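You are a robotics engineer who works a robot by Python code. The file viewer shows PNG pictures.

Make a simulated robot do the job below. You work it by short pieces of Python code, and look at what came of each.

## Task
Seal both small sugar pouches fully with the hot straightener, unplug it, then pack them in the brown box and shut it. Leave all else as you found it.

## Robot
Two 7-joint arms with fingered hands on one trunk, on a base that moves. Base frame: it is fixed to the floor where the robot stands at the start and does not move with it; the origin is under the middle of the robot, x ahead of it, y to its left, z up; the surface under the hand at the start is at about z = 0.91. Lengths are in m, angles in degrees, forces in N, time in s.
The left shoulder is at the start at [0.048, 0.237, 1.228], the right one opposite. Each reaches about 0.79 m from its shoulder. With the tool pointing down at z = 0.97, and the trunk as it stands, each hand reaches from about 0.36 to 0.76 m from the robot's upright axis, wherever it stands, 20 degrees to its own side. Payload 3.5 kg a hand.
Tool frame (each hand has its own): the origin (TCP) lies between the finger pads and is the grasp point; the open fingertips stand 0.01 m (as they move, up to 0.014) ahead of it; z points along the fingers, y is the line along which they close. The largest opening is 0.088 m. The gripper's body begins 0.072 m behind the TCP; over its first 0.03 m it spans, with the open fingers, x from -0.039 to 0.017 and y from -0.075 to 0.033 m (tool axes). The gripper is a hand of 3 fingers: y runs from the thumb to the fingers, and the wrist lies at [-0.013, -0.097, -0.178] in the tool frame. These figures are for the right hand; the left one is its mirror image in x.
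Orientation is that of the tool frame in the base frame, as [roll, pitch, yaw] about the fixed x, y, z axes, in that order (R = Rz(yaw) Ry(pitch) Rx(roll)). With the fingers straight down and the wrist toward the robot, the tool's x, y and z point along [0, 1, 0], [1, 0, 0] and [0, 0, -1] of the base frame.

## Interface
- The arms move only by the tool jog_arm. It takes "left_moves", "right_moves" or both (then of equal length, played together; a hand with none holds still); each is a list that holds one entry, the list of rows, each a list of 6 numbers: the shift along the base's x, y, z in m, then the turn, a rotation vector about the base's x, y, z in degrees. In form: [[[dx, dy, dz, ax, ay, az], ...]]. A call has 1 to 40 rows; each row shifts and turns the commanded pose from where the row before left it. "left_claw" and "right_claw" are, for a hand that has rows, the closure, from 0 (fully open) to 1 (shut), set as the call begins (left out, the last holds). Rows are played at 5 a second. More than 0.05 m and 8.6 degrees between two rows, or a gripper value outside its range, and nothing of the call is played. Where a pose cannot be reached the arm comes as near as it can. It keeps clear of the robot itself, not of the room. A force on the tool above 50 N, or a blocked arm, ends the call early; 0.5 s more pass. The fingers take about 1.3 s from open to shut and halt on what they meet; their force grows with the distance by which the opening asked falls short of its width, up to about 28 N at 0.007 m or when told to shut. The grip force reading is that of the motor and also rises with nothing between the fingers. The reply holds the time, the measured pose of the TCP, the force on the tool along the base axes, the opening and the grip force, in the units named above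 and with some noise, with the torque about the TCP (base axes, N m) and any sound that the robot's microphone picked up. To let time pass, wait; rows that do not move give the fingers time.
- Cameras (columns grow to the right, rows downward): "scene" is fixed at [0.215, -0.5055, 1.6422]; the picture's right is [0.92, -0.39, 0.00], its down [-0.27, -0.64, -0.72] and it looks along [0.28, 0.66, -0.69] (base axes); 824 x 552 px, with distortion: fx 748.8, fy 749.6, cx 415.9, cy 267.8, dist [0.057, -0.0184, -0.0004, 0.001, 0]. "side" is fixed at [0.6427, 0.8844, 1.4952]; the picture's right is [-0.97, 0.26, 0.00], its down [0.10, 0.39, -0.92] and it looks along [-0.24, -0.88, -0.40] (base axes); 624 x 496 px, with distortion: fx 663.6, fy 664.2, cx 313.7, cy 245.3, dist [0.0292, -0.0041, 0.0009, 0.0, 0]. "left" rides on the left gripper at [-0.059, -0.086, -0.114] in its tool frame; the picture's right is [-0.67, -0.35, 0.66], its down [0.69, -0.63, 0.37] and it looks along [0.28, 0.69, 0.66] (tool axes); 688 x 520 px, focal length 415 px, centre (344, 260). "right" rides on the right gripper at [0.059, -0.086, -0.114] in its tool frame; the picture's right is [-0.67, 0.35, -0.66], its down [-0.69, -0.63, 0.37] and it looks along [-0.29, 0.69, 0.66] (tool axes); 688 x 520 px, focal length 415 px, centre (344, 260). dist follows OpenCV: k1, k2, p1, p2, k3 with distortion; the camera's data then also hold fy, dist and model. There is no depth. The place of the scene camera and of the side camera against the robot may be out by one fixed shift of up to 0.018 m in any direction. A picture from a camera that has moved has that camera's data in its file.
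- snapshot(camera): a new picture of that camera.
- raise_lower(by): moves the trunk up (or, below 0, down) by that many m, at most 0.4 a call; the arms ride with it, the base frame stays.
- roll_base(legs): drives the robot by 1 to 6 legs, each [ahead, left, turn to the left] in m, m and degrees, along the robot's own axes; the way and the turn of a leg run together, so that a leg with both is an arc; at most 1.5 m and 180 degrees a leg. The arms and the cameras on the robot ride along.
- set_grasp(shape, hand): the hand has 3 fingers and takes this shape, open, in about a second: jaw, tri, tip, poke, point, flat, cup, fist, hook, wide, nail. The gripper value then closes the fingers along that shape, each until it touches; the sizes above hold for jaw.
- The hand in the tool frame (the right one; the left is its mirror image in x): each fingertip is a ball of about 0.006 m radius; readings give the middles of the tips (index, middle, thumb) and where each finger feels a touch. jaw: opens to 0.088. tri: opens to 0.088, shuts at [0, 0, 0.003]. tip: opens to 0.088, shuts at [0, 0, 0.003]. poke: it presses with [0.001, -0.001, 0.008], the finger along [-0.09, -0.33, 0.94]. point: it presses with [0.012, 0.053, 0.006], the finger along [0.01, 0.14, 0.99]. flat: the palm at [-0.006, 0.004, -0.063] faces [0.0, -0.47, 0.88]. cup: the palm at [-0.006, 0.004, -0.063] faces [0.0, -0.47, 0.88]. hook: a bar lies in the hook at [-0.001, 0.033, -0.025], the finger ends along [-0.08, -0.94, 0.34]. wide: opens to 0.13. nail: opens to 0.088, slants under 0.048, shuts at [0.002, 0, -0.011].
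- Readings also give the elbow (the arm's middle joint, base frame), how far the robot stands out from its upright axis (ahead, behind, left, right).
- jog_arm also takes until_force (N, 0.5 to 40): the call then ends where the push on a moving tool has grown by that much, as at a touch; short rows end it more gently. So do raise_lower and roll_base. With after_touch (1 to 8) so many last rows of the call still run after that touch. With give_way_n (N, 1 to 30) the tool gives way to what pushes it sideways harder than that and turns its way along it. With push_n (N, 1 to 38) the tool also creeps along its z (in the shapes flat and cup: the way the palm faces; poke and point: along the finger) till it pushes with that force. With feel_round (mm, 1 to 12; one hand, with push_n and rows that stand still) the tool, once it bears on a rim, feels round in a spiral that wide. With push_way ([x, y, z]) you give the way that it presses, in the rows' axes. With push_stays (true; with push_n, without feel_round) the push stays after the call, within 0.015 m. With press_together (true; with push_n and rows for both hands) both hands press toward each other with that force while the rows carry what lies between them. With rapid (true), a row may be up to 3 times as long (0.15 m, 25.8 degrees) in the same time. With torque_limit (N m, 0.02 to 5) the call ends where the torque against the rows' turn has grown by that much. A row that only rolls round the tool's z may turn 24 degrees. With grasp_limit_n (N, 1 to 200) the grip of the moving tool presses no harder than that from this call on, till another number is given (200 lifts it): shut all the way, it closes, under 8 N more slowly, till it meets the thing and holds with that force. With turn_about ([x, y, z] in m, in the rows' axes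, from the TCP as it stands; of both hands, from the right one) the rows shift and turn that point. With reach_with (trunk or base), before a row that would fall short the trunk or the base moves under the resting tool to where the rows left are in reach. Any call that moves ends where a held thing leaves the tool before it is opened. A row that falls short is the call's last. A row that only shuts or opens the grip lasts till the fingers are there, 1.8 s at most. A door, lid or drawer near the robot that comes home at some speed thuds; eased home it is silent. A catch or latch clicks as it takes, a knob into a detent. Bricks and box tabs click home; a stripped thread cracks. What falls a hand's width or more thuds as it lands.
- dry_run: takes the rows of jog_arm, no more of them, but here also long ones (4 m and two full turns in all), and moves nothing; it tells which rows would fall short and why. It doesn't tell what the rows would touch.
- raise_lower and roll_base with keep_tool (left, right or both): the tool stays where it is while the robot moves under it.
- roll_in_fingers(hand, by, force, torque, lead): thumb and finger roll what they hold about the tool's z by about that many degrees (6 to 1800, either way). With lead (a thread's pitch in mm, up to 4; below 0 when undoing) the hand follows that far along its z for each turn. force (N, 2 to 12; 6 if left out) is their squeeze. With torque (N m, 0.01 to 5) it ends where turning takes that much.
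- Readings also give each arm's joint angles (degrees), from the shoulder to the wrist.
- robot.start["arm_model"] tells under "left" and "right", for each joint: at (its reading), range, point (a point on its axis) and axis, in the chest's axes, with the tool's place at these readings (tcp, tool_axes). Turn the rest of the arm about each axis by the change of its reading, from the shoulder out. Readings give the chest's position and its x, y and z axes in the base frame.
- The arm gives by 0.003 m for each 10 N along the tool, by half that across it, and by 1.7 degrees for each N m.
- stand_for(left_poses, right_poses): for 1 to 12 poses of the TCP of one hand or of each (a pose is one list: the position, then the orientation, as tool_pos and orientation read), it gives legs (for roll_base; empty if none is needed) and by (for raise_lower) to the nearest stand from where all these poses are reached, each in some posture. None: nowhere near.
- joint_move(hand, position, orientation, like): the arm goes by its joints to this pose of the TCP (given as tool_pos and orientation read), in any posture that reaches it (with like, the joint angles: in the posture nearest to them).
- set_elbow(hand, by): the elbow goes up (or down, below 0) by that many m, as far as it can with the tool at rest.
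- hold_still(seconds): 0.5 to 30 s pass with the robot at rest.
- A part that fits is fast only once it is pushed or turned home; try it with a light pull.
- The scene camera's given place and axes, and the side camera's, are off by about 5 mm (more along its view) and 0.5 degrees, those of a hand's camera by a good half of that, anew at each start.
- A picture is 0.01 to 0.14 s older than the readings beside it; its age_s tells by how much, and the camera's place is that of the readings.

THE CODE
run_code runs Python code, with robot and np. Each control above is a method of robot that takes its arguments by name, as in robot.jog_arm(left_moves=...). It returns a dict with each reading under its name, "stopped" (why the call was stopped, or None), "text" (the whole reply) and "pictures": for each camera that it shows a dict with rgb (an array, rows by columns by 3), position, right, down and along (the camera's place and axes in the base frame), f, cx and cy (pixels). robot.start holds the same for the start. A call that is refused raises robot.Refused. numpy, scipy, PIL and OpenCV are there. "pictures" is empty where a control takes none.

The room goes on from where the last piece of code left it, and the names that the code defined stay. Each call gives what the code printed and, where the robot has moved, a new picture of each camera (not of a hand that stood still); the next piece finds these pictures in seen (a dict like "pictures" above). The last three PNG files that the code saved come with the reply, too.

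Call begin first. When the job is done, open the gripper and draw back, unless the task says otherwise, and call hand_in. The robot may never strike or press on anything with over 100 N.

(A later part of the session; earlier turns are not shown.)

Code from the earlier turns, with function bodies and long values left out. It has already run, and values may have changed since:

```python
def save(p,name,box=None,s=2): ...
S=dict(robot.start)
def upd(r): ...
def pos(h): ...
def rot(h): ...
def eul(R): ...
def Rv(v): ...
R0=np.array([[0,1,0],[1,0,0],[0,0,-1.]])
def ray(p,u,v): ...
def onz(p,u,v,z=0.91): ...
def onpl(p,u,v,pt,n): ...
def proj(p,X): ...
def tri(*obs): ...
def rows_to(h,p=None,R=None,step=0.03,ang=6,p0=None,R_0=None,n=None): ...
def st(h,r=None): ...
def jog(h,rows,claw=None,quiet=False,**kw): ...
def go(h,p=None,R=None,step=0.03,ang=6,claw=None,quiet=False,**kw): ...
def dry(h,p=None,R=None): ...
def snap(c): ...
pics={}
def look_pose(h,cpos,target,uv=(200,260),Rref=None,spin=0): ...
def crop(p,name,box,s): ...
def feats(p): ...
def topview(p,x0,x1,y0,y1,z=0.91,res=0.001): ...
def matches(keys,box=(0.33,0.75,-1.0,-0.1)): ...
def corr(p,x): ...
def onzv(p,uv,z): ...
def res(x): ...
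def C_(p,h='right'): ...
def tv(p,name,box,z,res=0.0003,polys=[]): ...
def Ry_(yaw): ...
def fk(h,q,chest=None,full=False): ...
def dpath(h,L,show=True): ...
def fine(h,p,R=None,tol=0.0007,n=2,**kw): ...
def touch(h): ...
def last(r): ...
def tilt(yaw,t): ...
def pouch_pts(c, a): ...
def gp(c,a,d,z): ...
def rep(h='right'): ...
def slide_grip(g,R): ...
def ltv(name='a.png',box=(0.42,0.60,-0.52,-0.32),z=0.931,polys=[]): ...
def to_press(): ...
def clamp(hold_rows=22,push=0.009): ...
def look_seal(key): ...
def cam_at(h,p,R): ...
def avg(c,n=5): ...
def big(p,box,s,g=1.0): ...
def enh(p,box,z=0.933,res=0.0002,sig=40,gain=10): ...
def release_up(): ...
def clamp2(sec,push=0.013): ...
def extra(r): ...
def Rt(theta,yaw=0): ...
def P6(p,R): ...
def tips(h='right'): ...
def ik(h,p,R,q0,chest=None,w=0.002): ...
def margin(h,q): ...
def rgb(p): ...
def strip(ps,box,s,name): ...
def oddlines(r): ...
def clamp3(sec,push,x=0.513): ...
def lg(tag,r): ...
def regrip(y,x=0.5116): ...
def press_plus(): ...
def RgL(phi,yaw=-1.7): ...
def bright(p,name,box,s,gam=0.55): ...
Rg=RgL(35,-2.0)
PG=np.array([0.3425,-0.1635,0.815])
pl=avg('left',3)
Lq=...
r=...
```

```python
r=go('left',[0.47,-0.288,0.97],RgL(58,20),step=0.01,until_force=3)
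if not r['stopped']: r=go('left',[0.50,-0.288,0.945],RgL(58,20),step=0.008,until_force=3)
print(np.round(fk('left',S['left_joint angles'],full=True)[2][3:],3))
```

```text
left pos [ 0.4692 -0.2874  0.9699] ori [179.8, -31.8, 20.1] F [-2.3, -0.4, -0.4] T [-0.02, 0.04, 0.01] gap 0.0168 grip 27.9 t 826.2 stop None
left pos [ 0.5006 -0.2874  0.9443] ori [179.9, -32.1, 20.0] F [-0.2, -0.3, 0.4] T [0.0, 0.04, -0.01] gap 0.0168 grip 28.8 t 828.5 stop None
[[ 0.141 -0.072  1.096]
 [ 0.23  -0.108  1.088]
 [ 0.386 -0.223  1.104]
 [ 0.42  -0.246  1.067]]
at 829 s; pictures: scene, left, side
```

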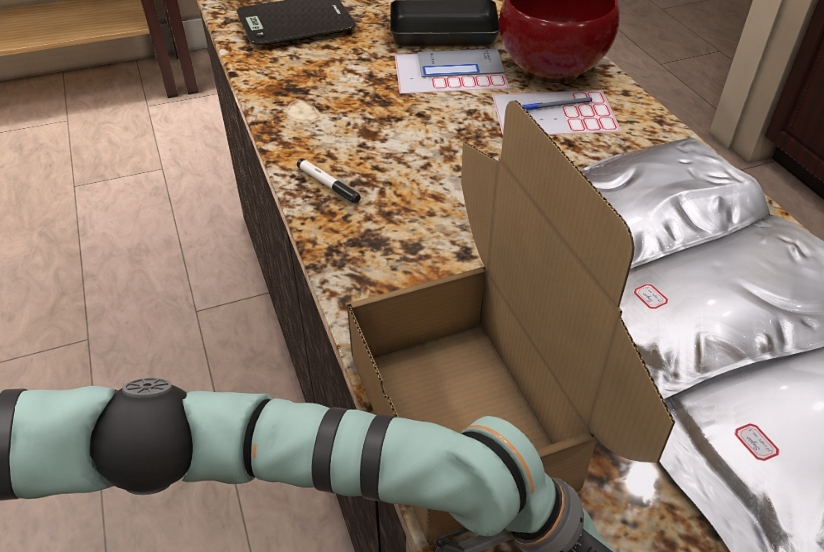

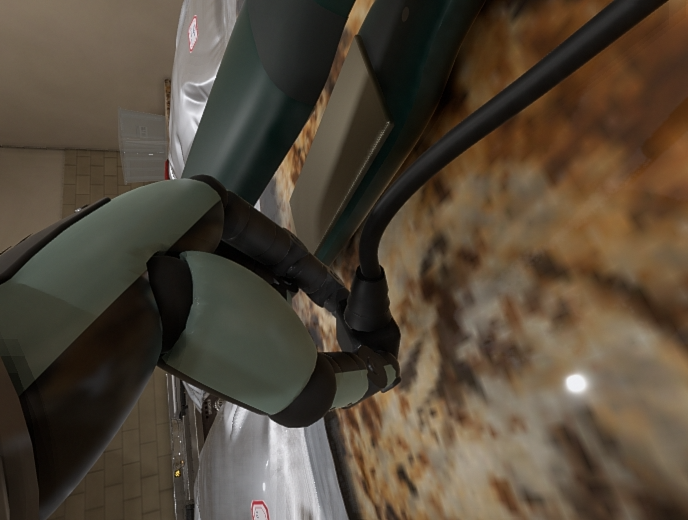

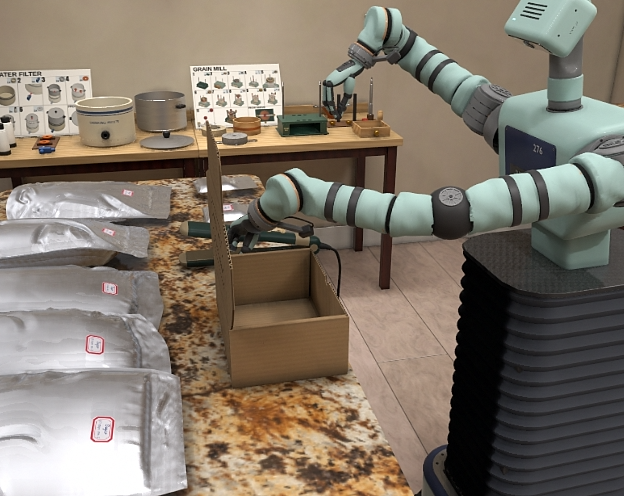

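```python
r=jog('left',[[0,0,-0.003,0,0,0]]*7,until_force=3)
print(S['left_touch'],tips('left'))
save(snap('left'),'a.png')
```

```text
left pos [ 0.5021 -0.2905  0.9259] ori [179.9, -32.1, 20.0] F [-0.2, 0.8, 2.0] T [-0.01, 0.03, -0.01] gap 0.017 grip 28.2 t 830.7 stop stopped in row 7 (left hand): the force on the tool changed by as much as was asked; the commanded pose now lies on the row's line, as far along as the tool got
[[0.0002, 0.0109, 0.0037], None, [0.0013, -0.0133, 0.0015]] [[ 0.5083 -0.3026  0.9224]
 [ 0.4826 -0.2953  0.9716]
 [ 0.4986 -0.2749  0.9248]]
at 831 s; pictures: scene, left, side, a.png
```

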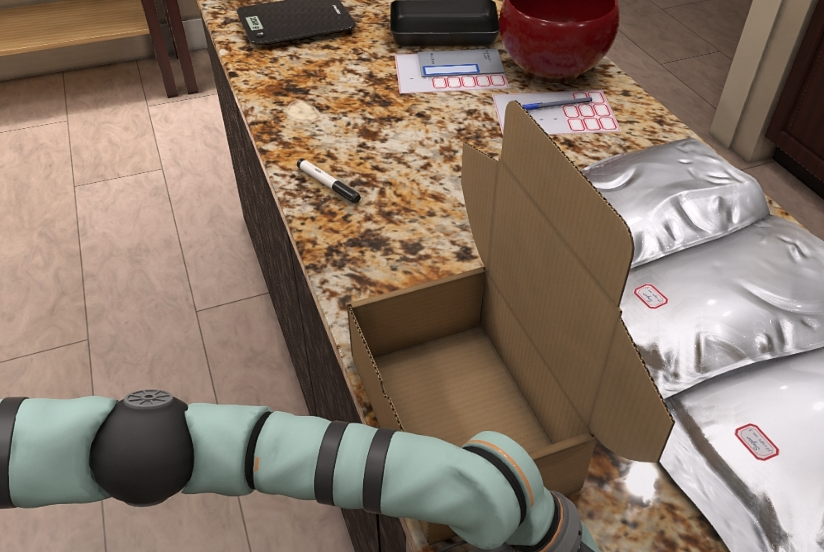

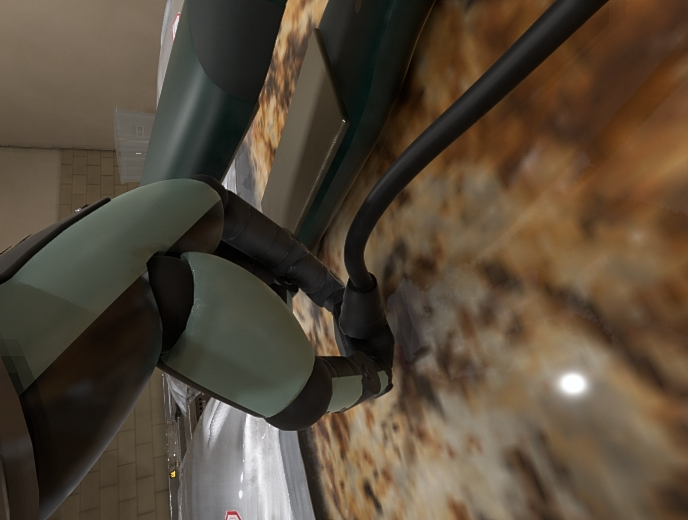

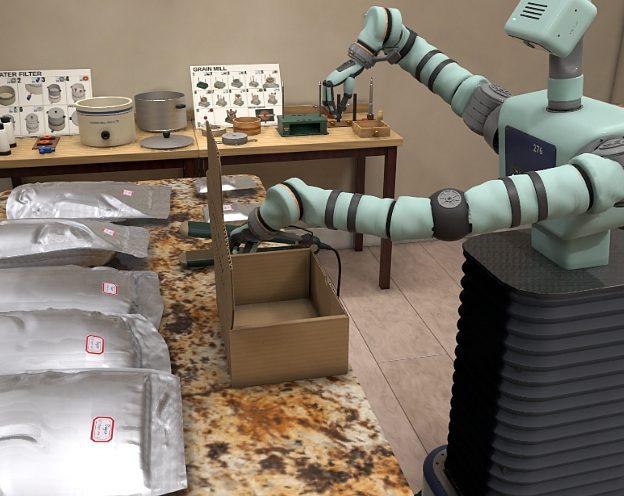

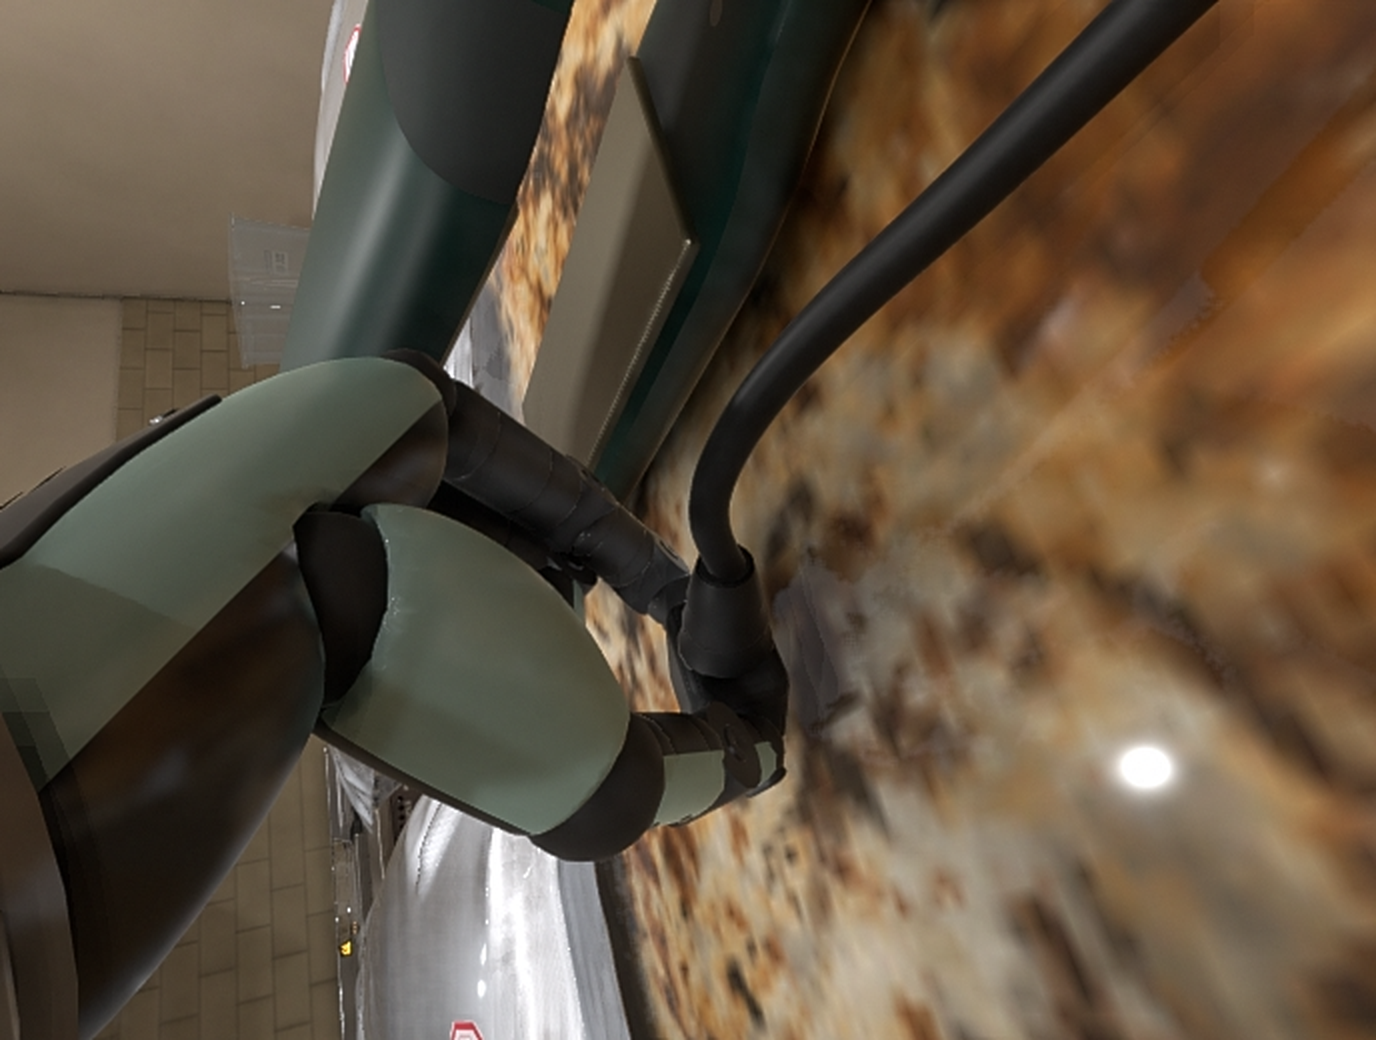

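```python
r=jog('left',[[0,0,-0.001,0,0,0],[0]*6],claw=0.68); print(oddlines(r))
p1=snap('left'); r=upd(robot.hold_still(seconds=3)); p2=snap('left')
strip([p1,p2],(250,150,600,450),2.5,'a.png')
```

```text
left pos [ 0.5011 -0.2895  0.9248] ori [179.9, -32.1, 20.0] F [0.8, 0.3, -0.2] T [0.03, -0.02, -0.01] gap 0.0294 grip 0.1 t 832.6 stop None
['heard: thud']
at 836 s; pictures: scene, left, side, a.png
```

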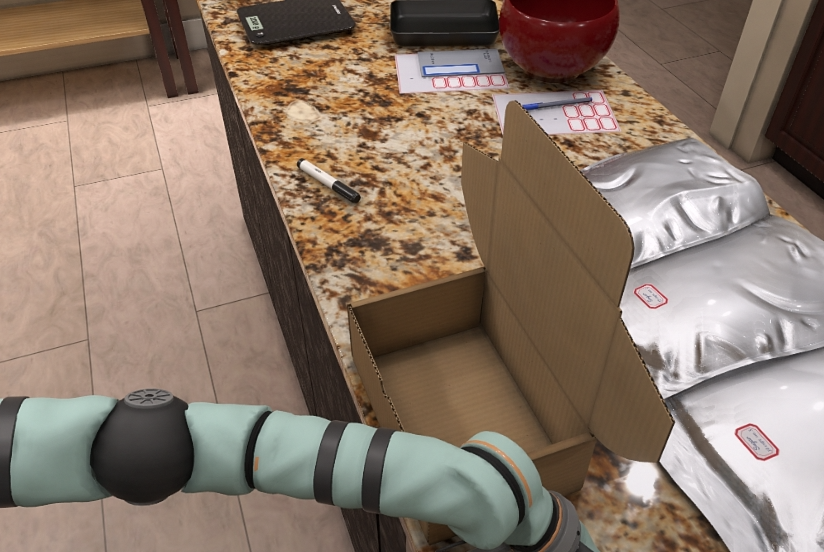

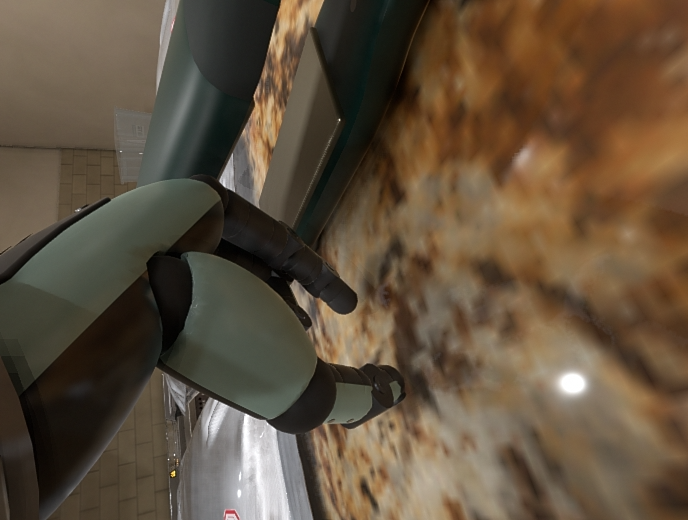

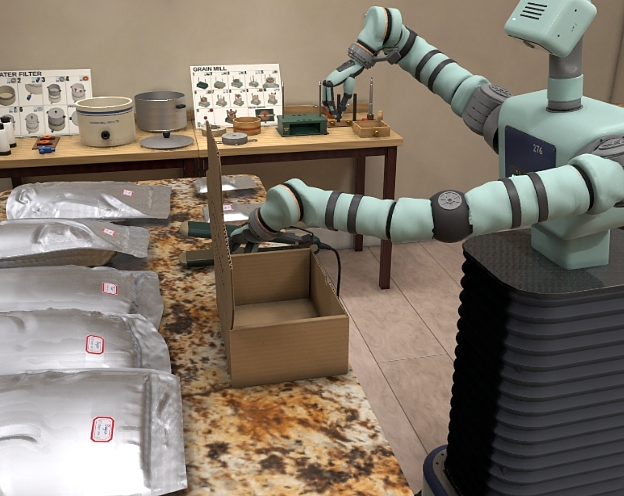

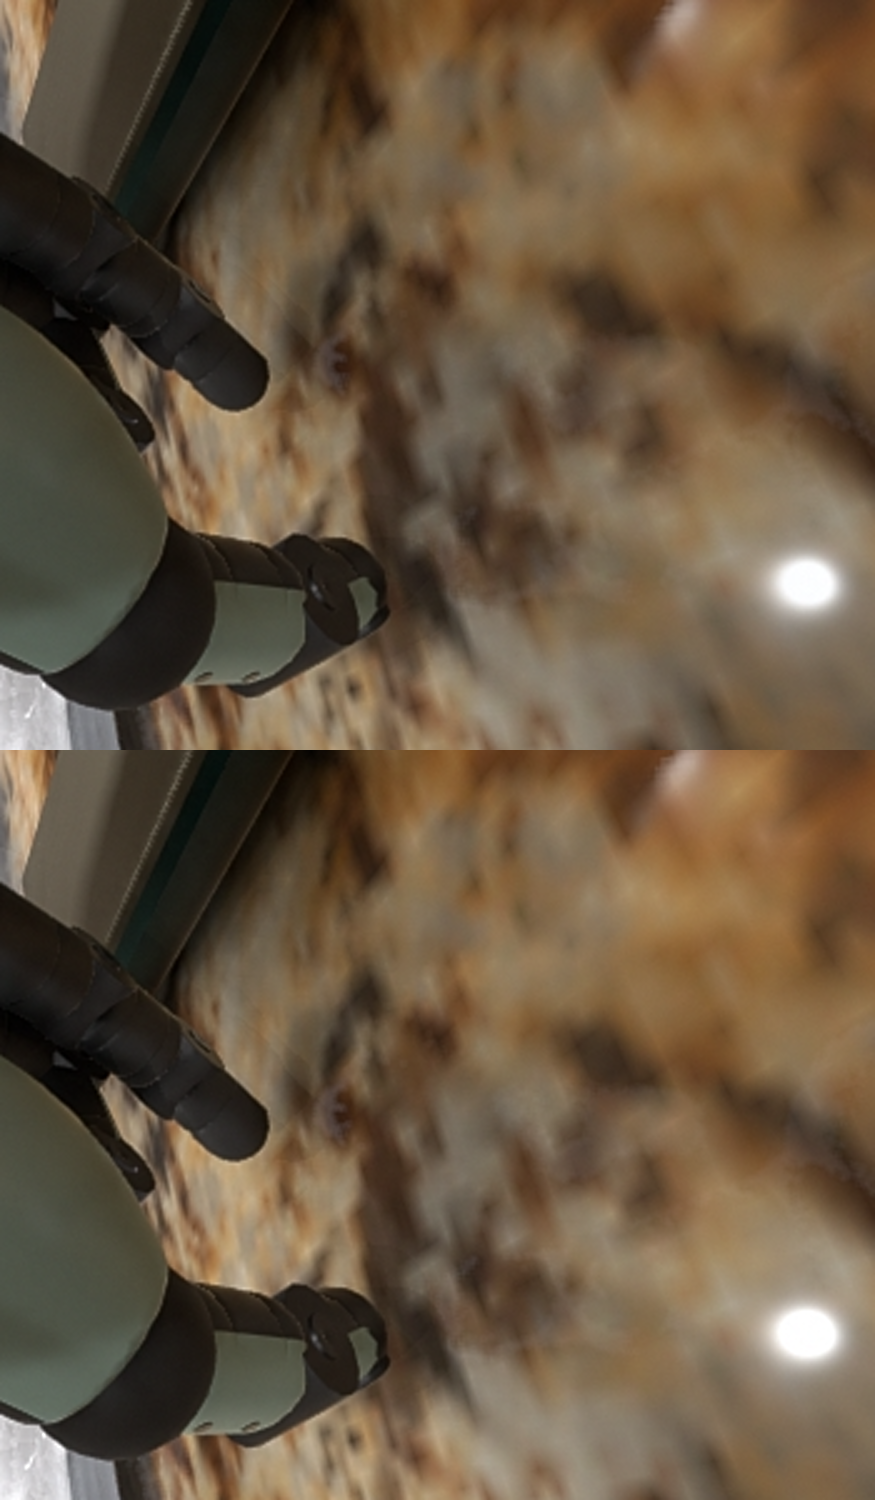

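```python
pr=snap('right'); save(pr,'a.png')
go('left',[0.46,-0.29,1.0],RgL(58,20),step=0.015,quiet=True)
go('left',[0.26,-0.15,1.06],RgL(58,10),step=0.025)
pl=snap('left'); save(pl,'b.png')
```

```text
left pos [ 0.2609 -0.1486  1.0589] ori [179.6, -31.9, 10.0] F [0.0, 0.1, 0.0] T [-0.03, 0.03, 0.02] gap 0.0295 grip 0.1 t 840.4 stop None
at 840 s; pictures: scene, left, side, a.png, b.png
```

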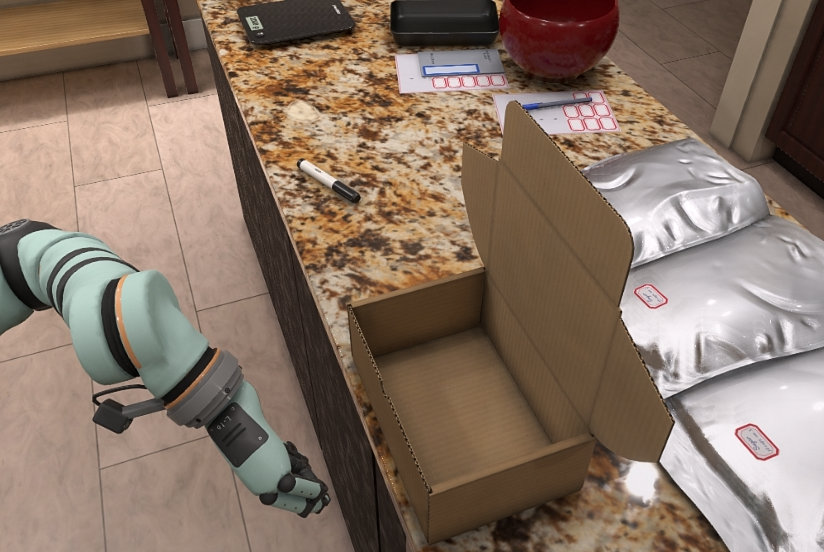

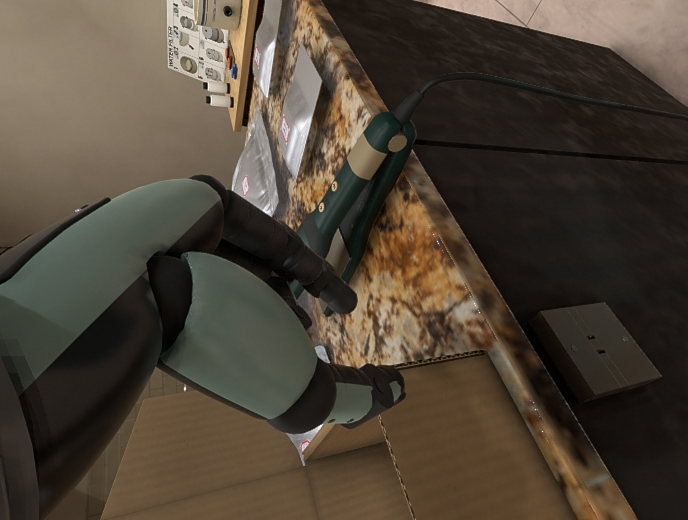

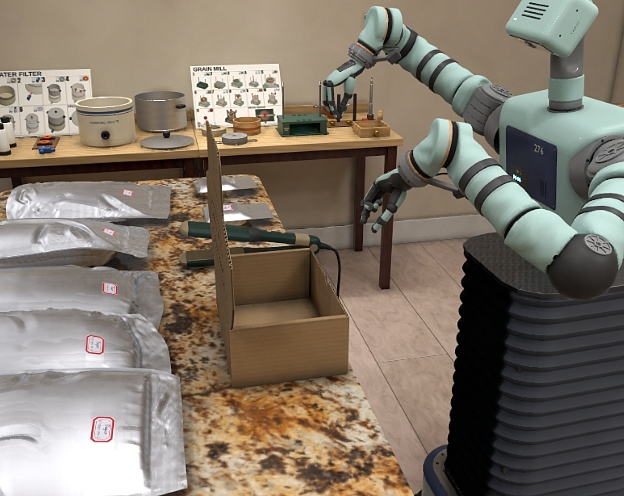

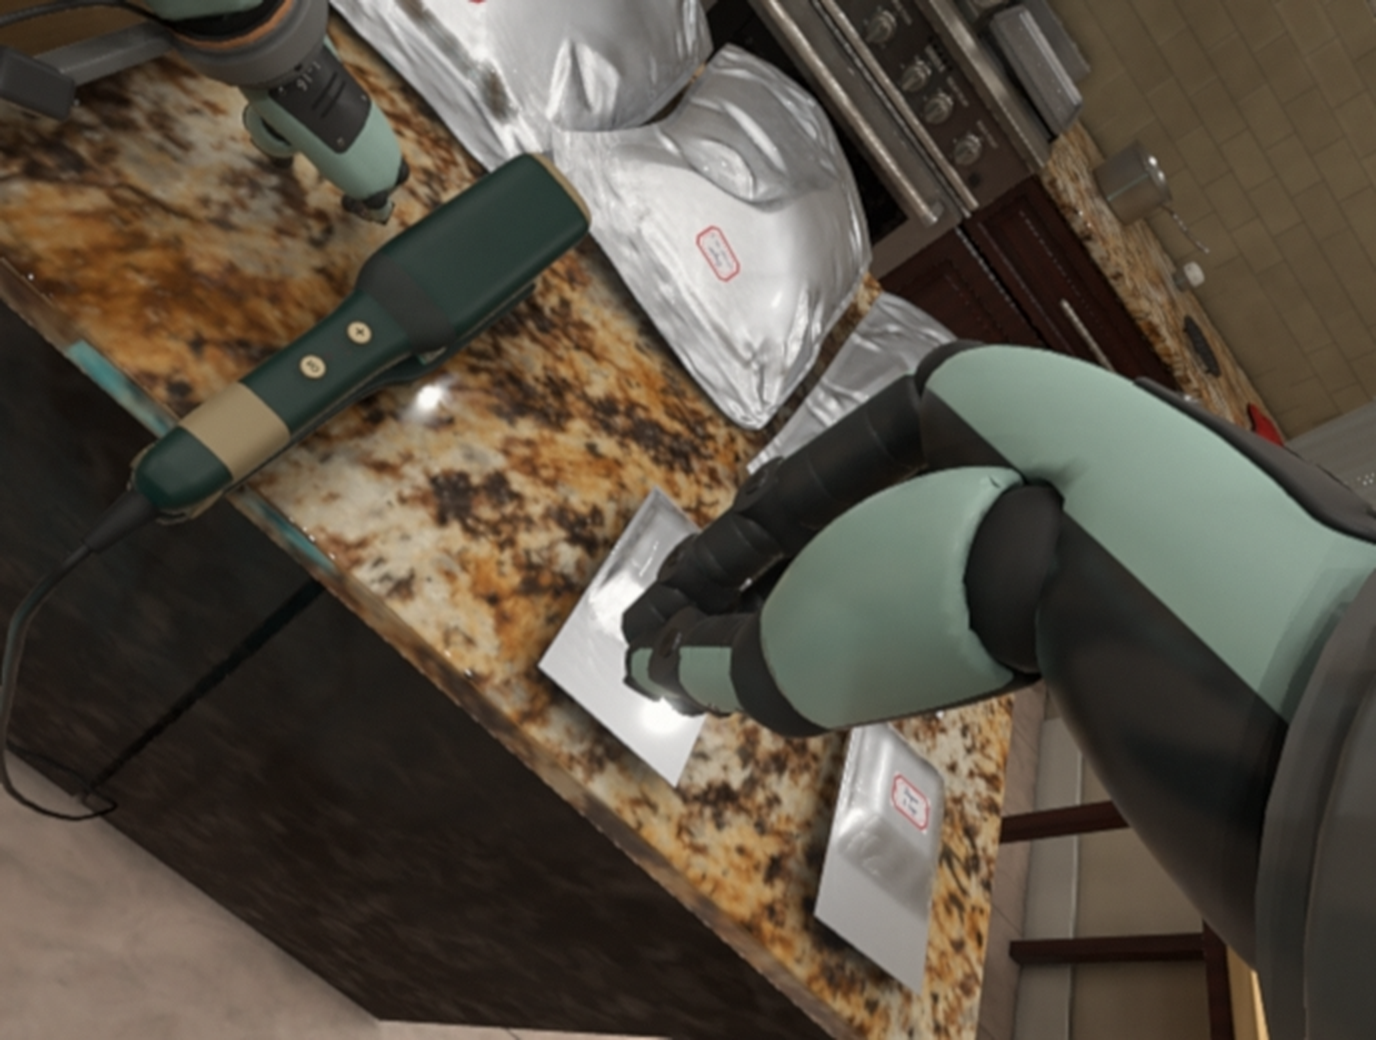

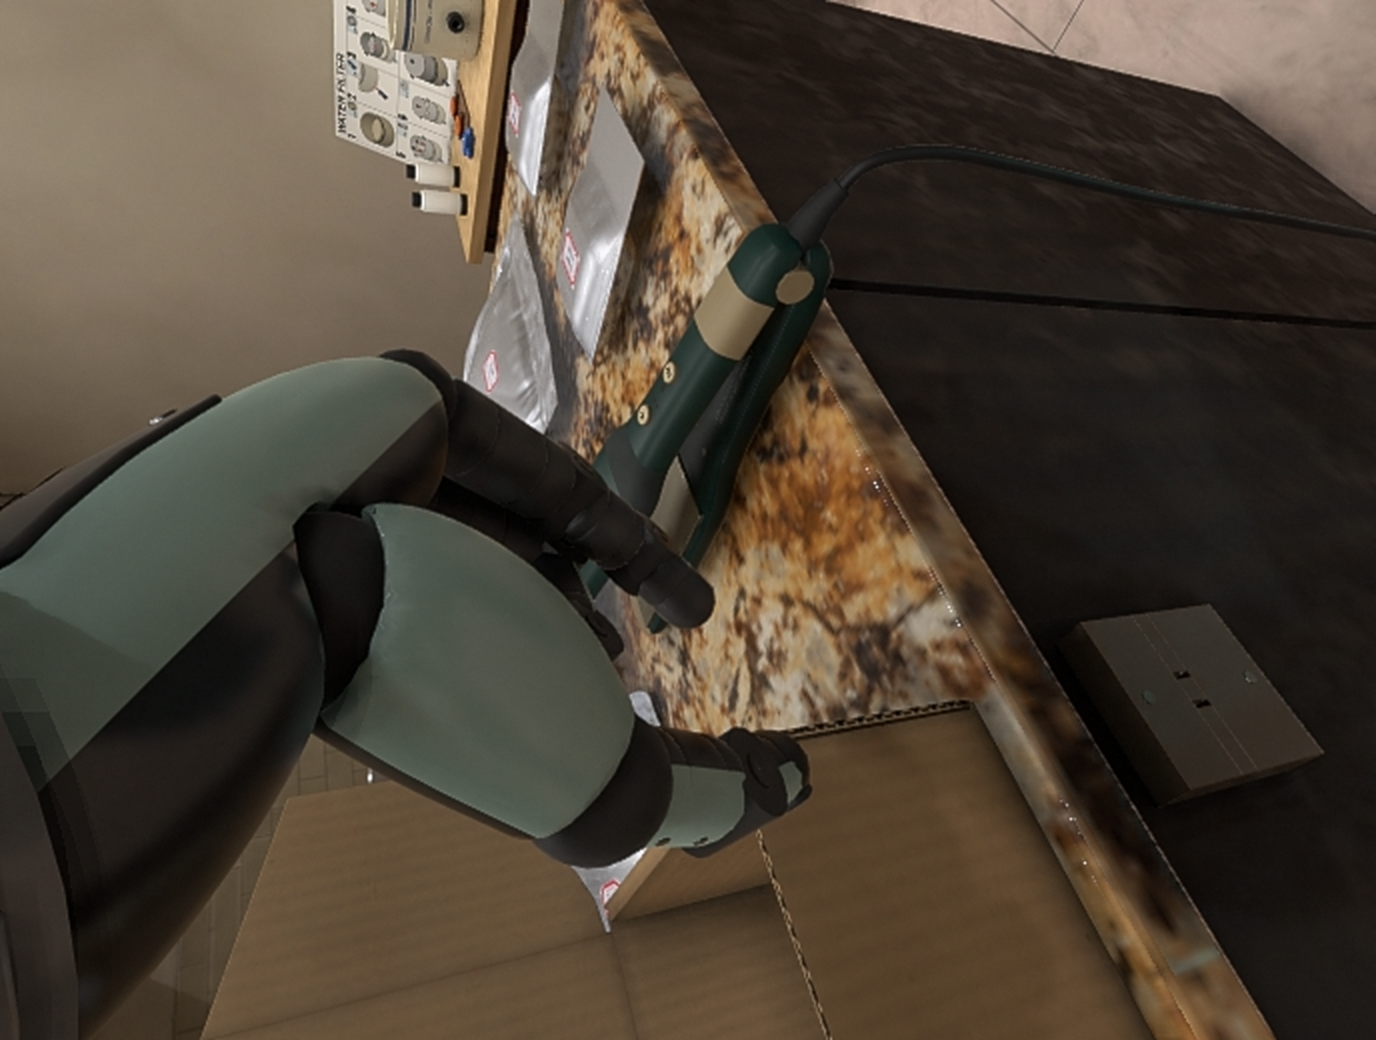

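```python
go('left',[0.20,0.02,1.12],Ry_(60),quiet=True)
p,R=look_pose('right',(0.10,-0.52,1.10),(0.30,-0.38,0.15),uv=(170,230),Rref=R0)
print(p,eul(R)); r=dpath('right',[(p,R)])
if r['text'].startswith('every'):
    go('right',p,R); pr=avg('right',3); pics['floor1']=pr; bright(pr,'a.png',(0,60,340,400),4)
```

```text
[ 0.1408 -0.563   0.9587] [-159.1323   -5.3536   93.1498]
2 every row is in reach
right pos [ 0.1406 -0.5636  0.9564] ori [-159.4, -5.4, 93.2] F [0.2, 0.4, 0.3] T [0.02, -0.01, 0.03] gap 0.0001 grip 10.2 t 845.9 stop None
at 846 s; pictures: scene, right, left, side, a.png
```

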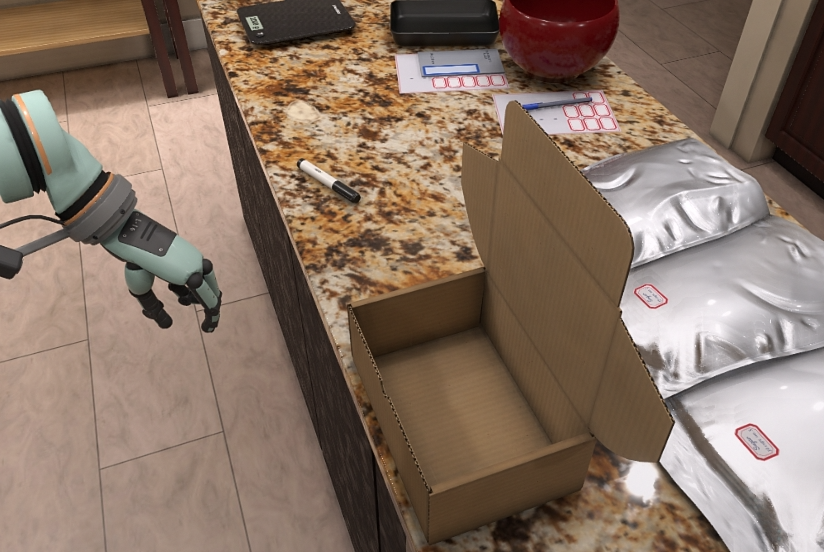

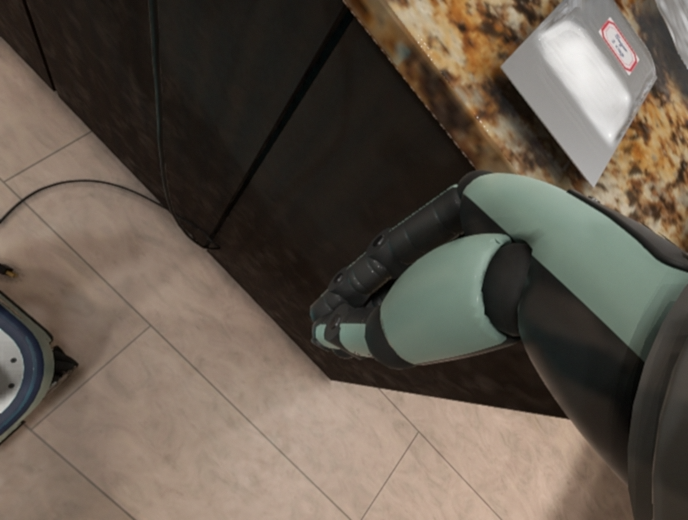

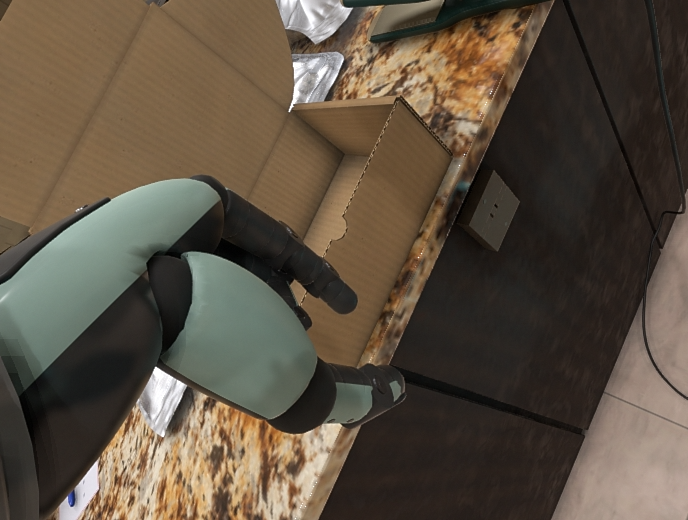

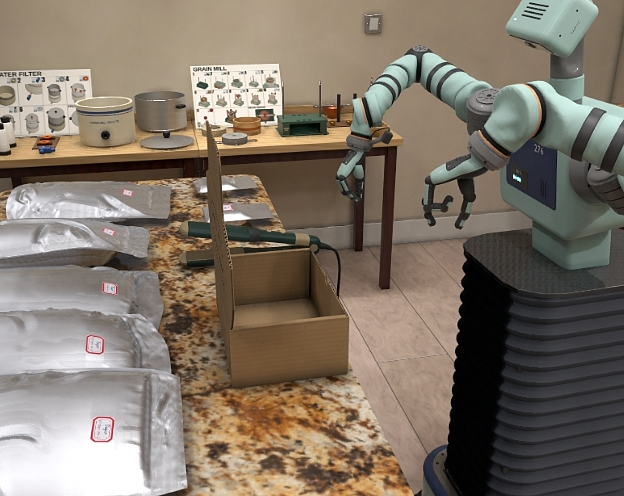

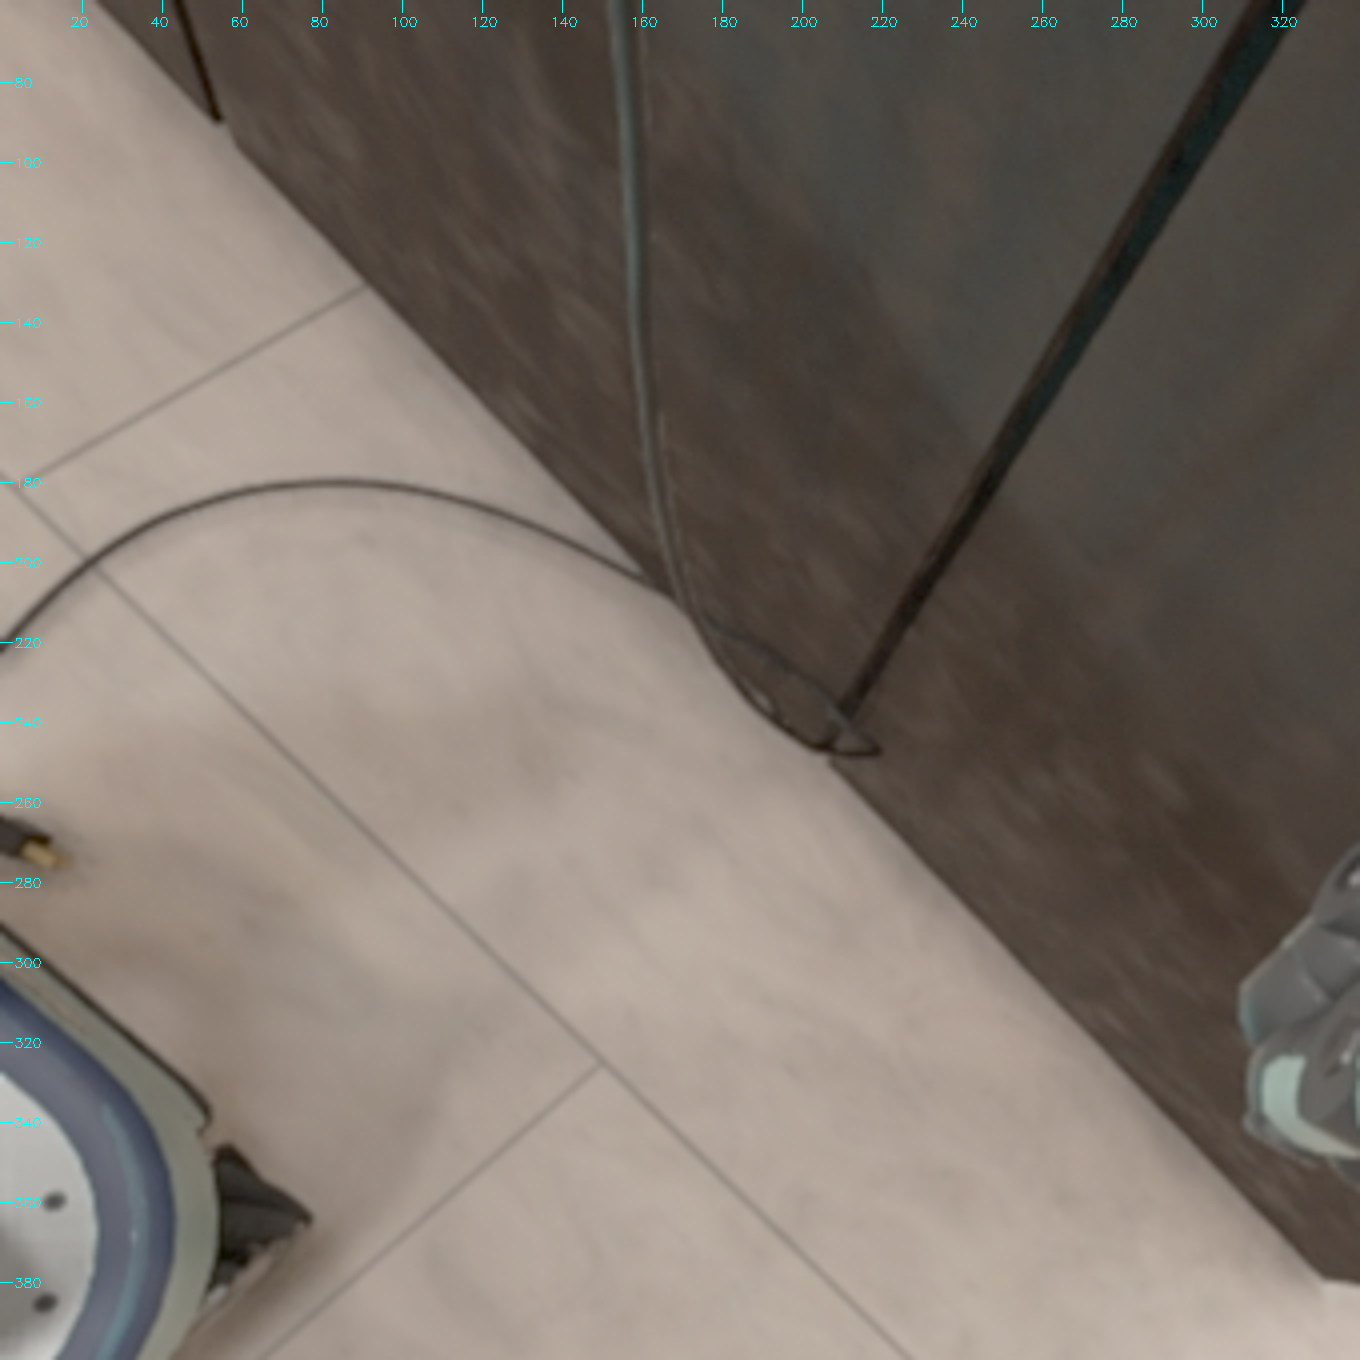

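```python
for uv in [(5,271),(0,222),(82,180),(160,205),(218,246)]:
    print(uv,np.round(onz(C_(pr),*uv,0.005),3))
r=upd(robot.roll_base(legs=[[-0.18,0,0]])); print(S['robot x, y, heading'],r['stopped'])
pr=avg('right',3); pics['floor2']=pr; bright(pr,'a.png',(0,0,340,340),4)
for z in (0.01,0.1,0.2,0.3,0.4):
    r=robot.stand_for(right_poses=[[0.10,-0.28,z,180,0,90]]); print(z,r['text'][:200])
```

```text
(5, 271) [ 0.029 -0.197  0.005]
(0, 222) [ 0.093 -0.109  0.005]
(82, 180) [ 0.276 -0.133  0.005]
(160, 205) [ 0.363 -0.287  0.005]
(218, 246) [ 0.392 -0.458  0.005]
[-0.408, -0.2599, -0.2] None
0.01 legs: None
by: None
0.1 legs: None
by: None
0.2 legs: [[0.15, 0.15, 0.0]]
by: -0.2
0.3 legs: [[0.075, 0.075, 0.0]]
by: -0.2
0.4 legs: []
by: -0.2
at 848 s; pictures: scene, right, left, side, a.png
```

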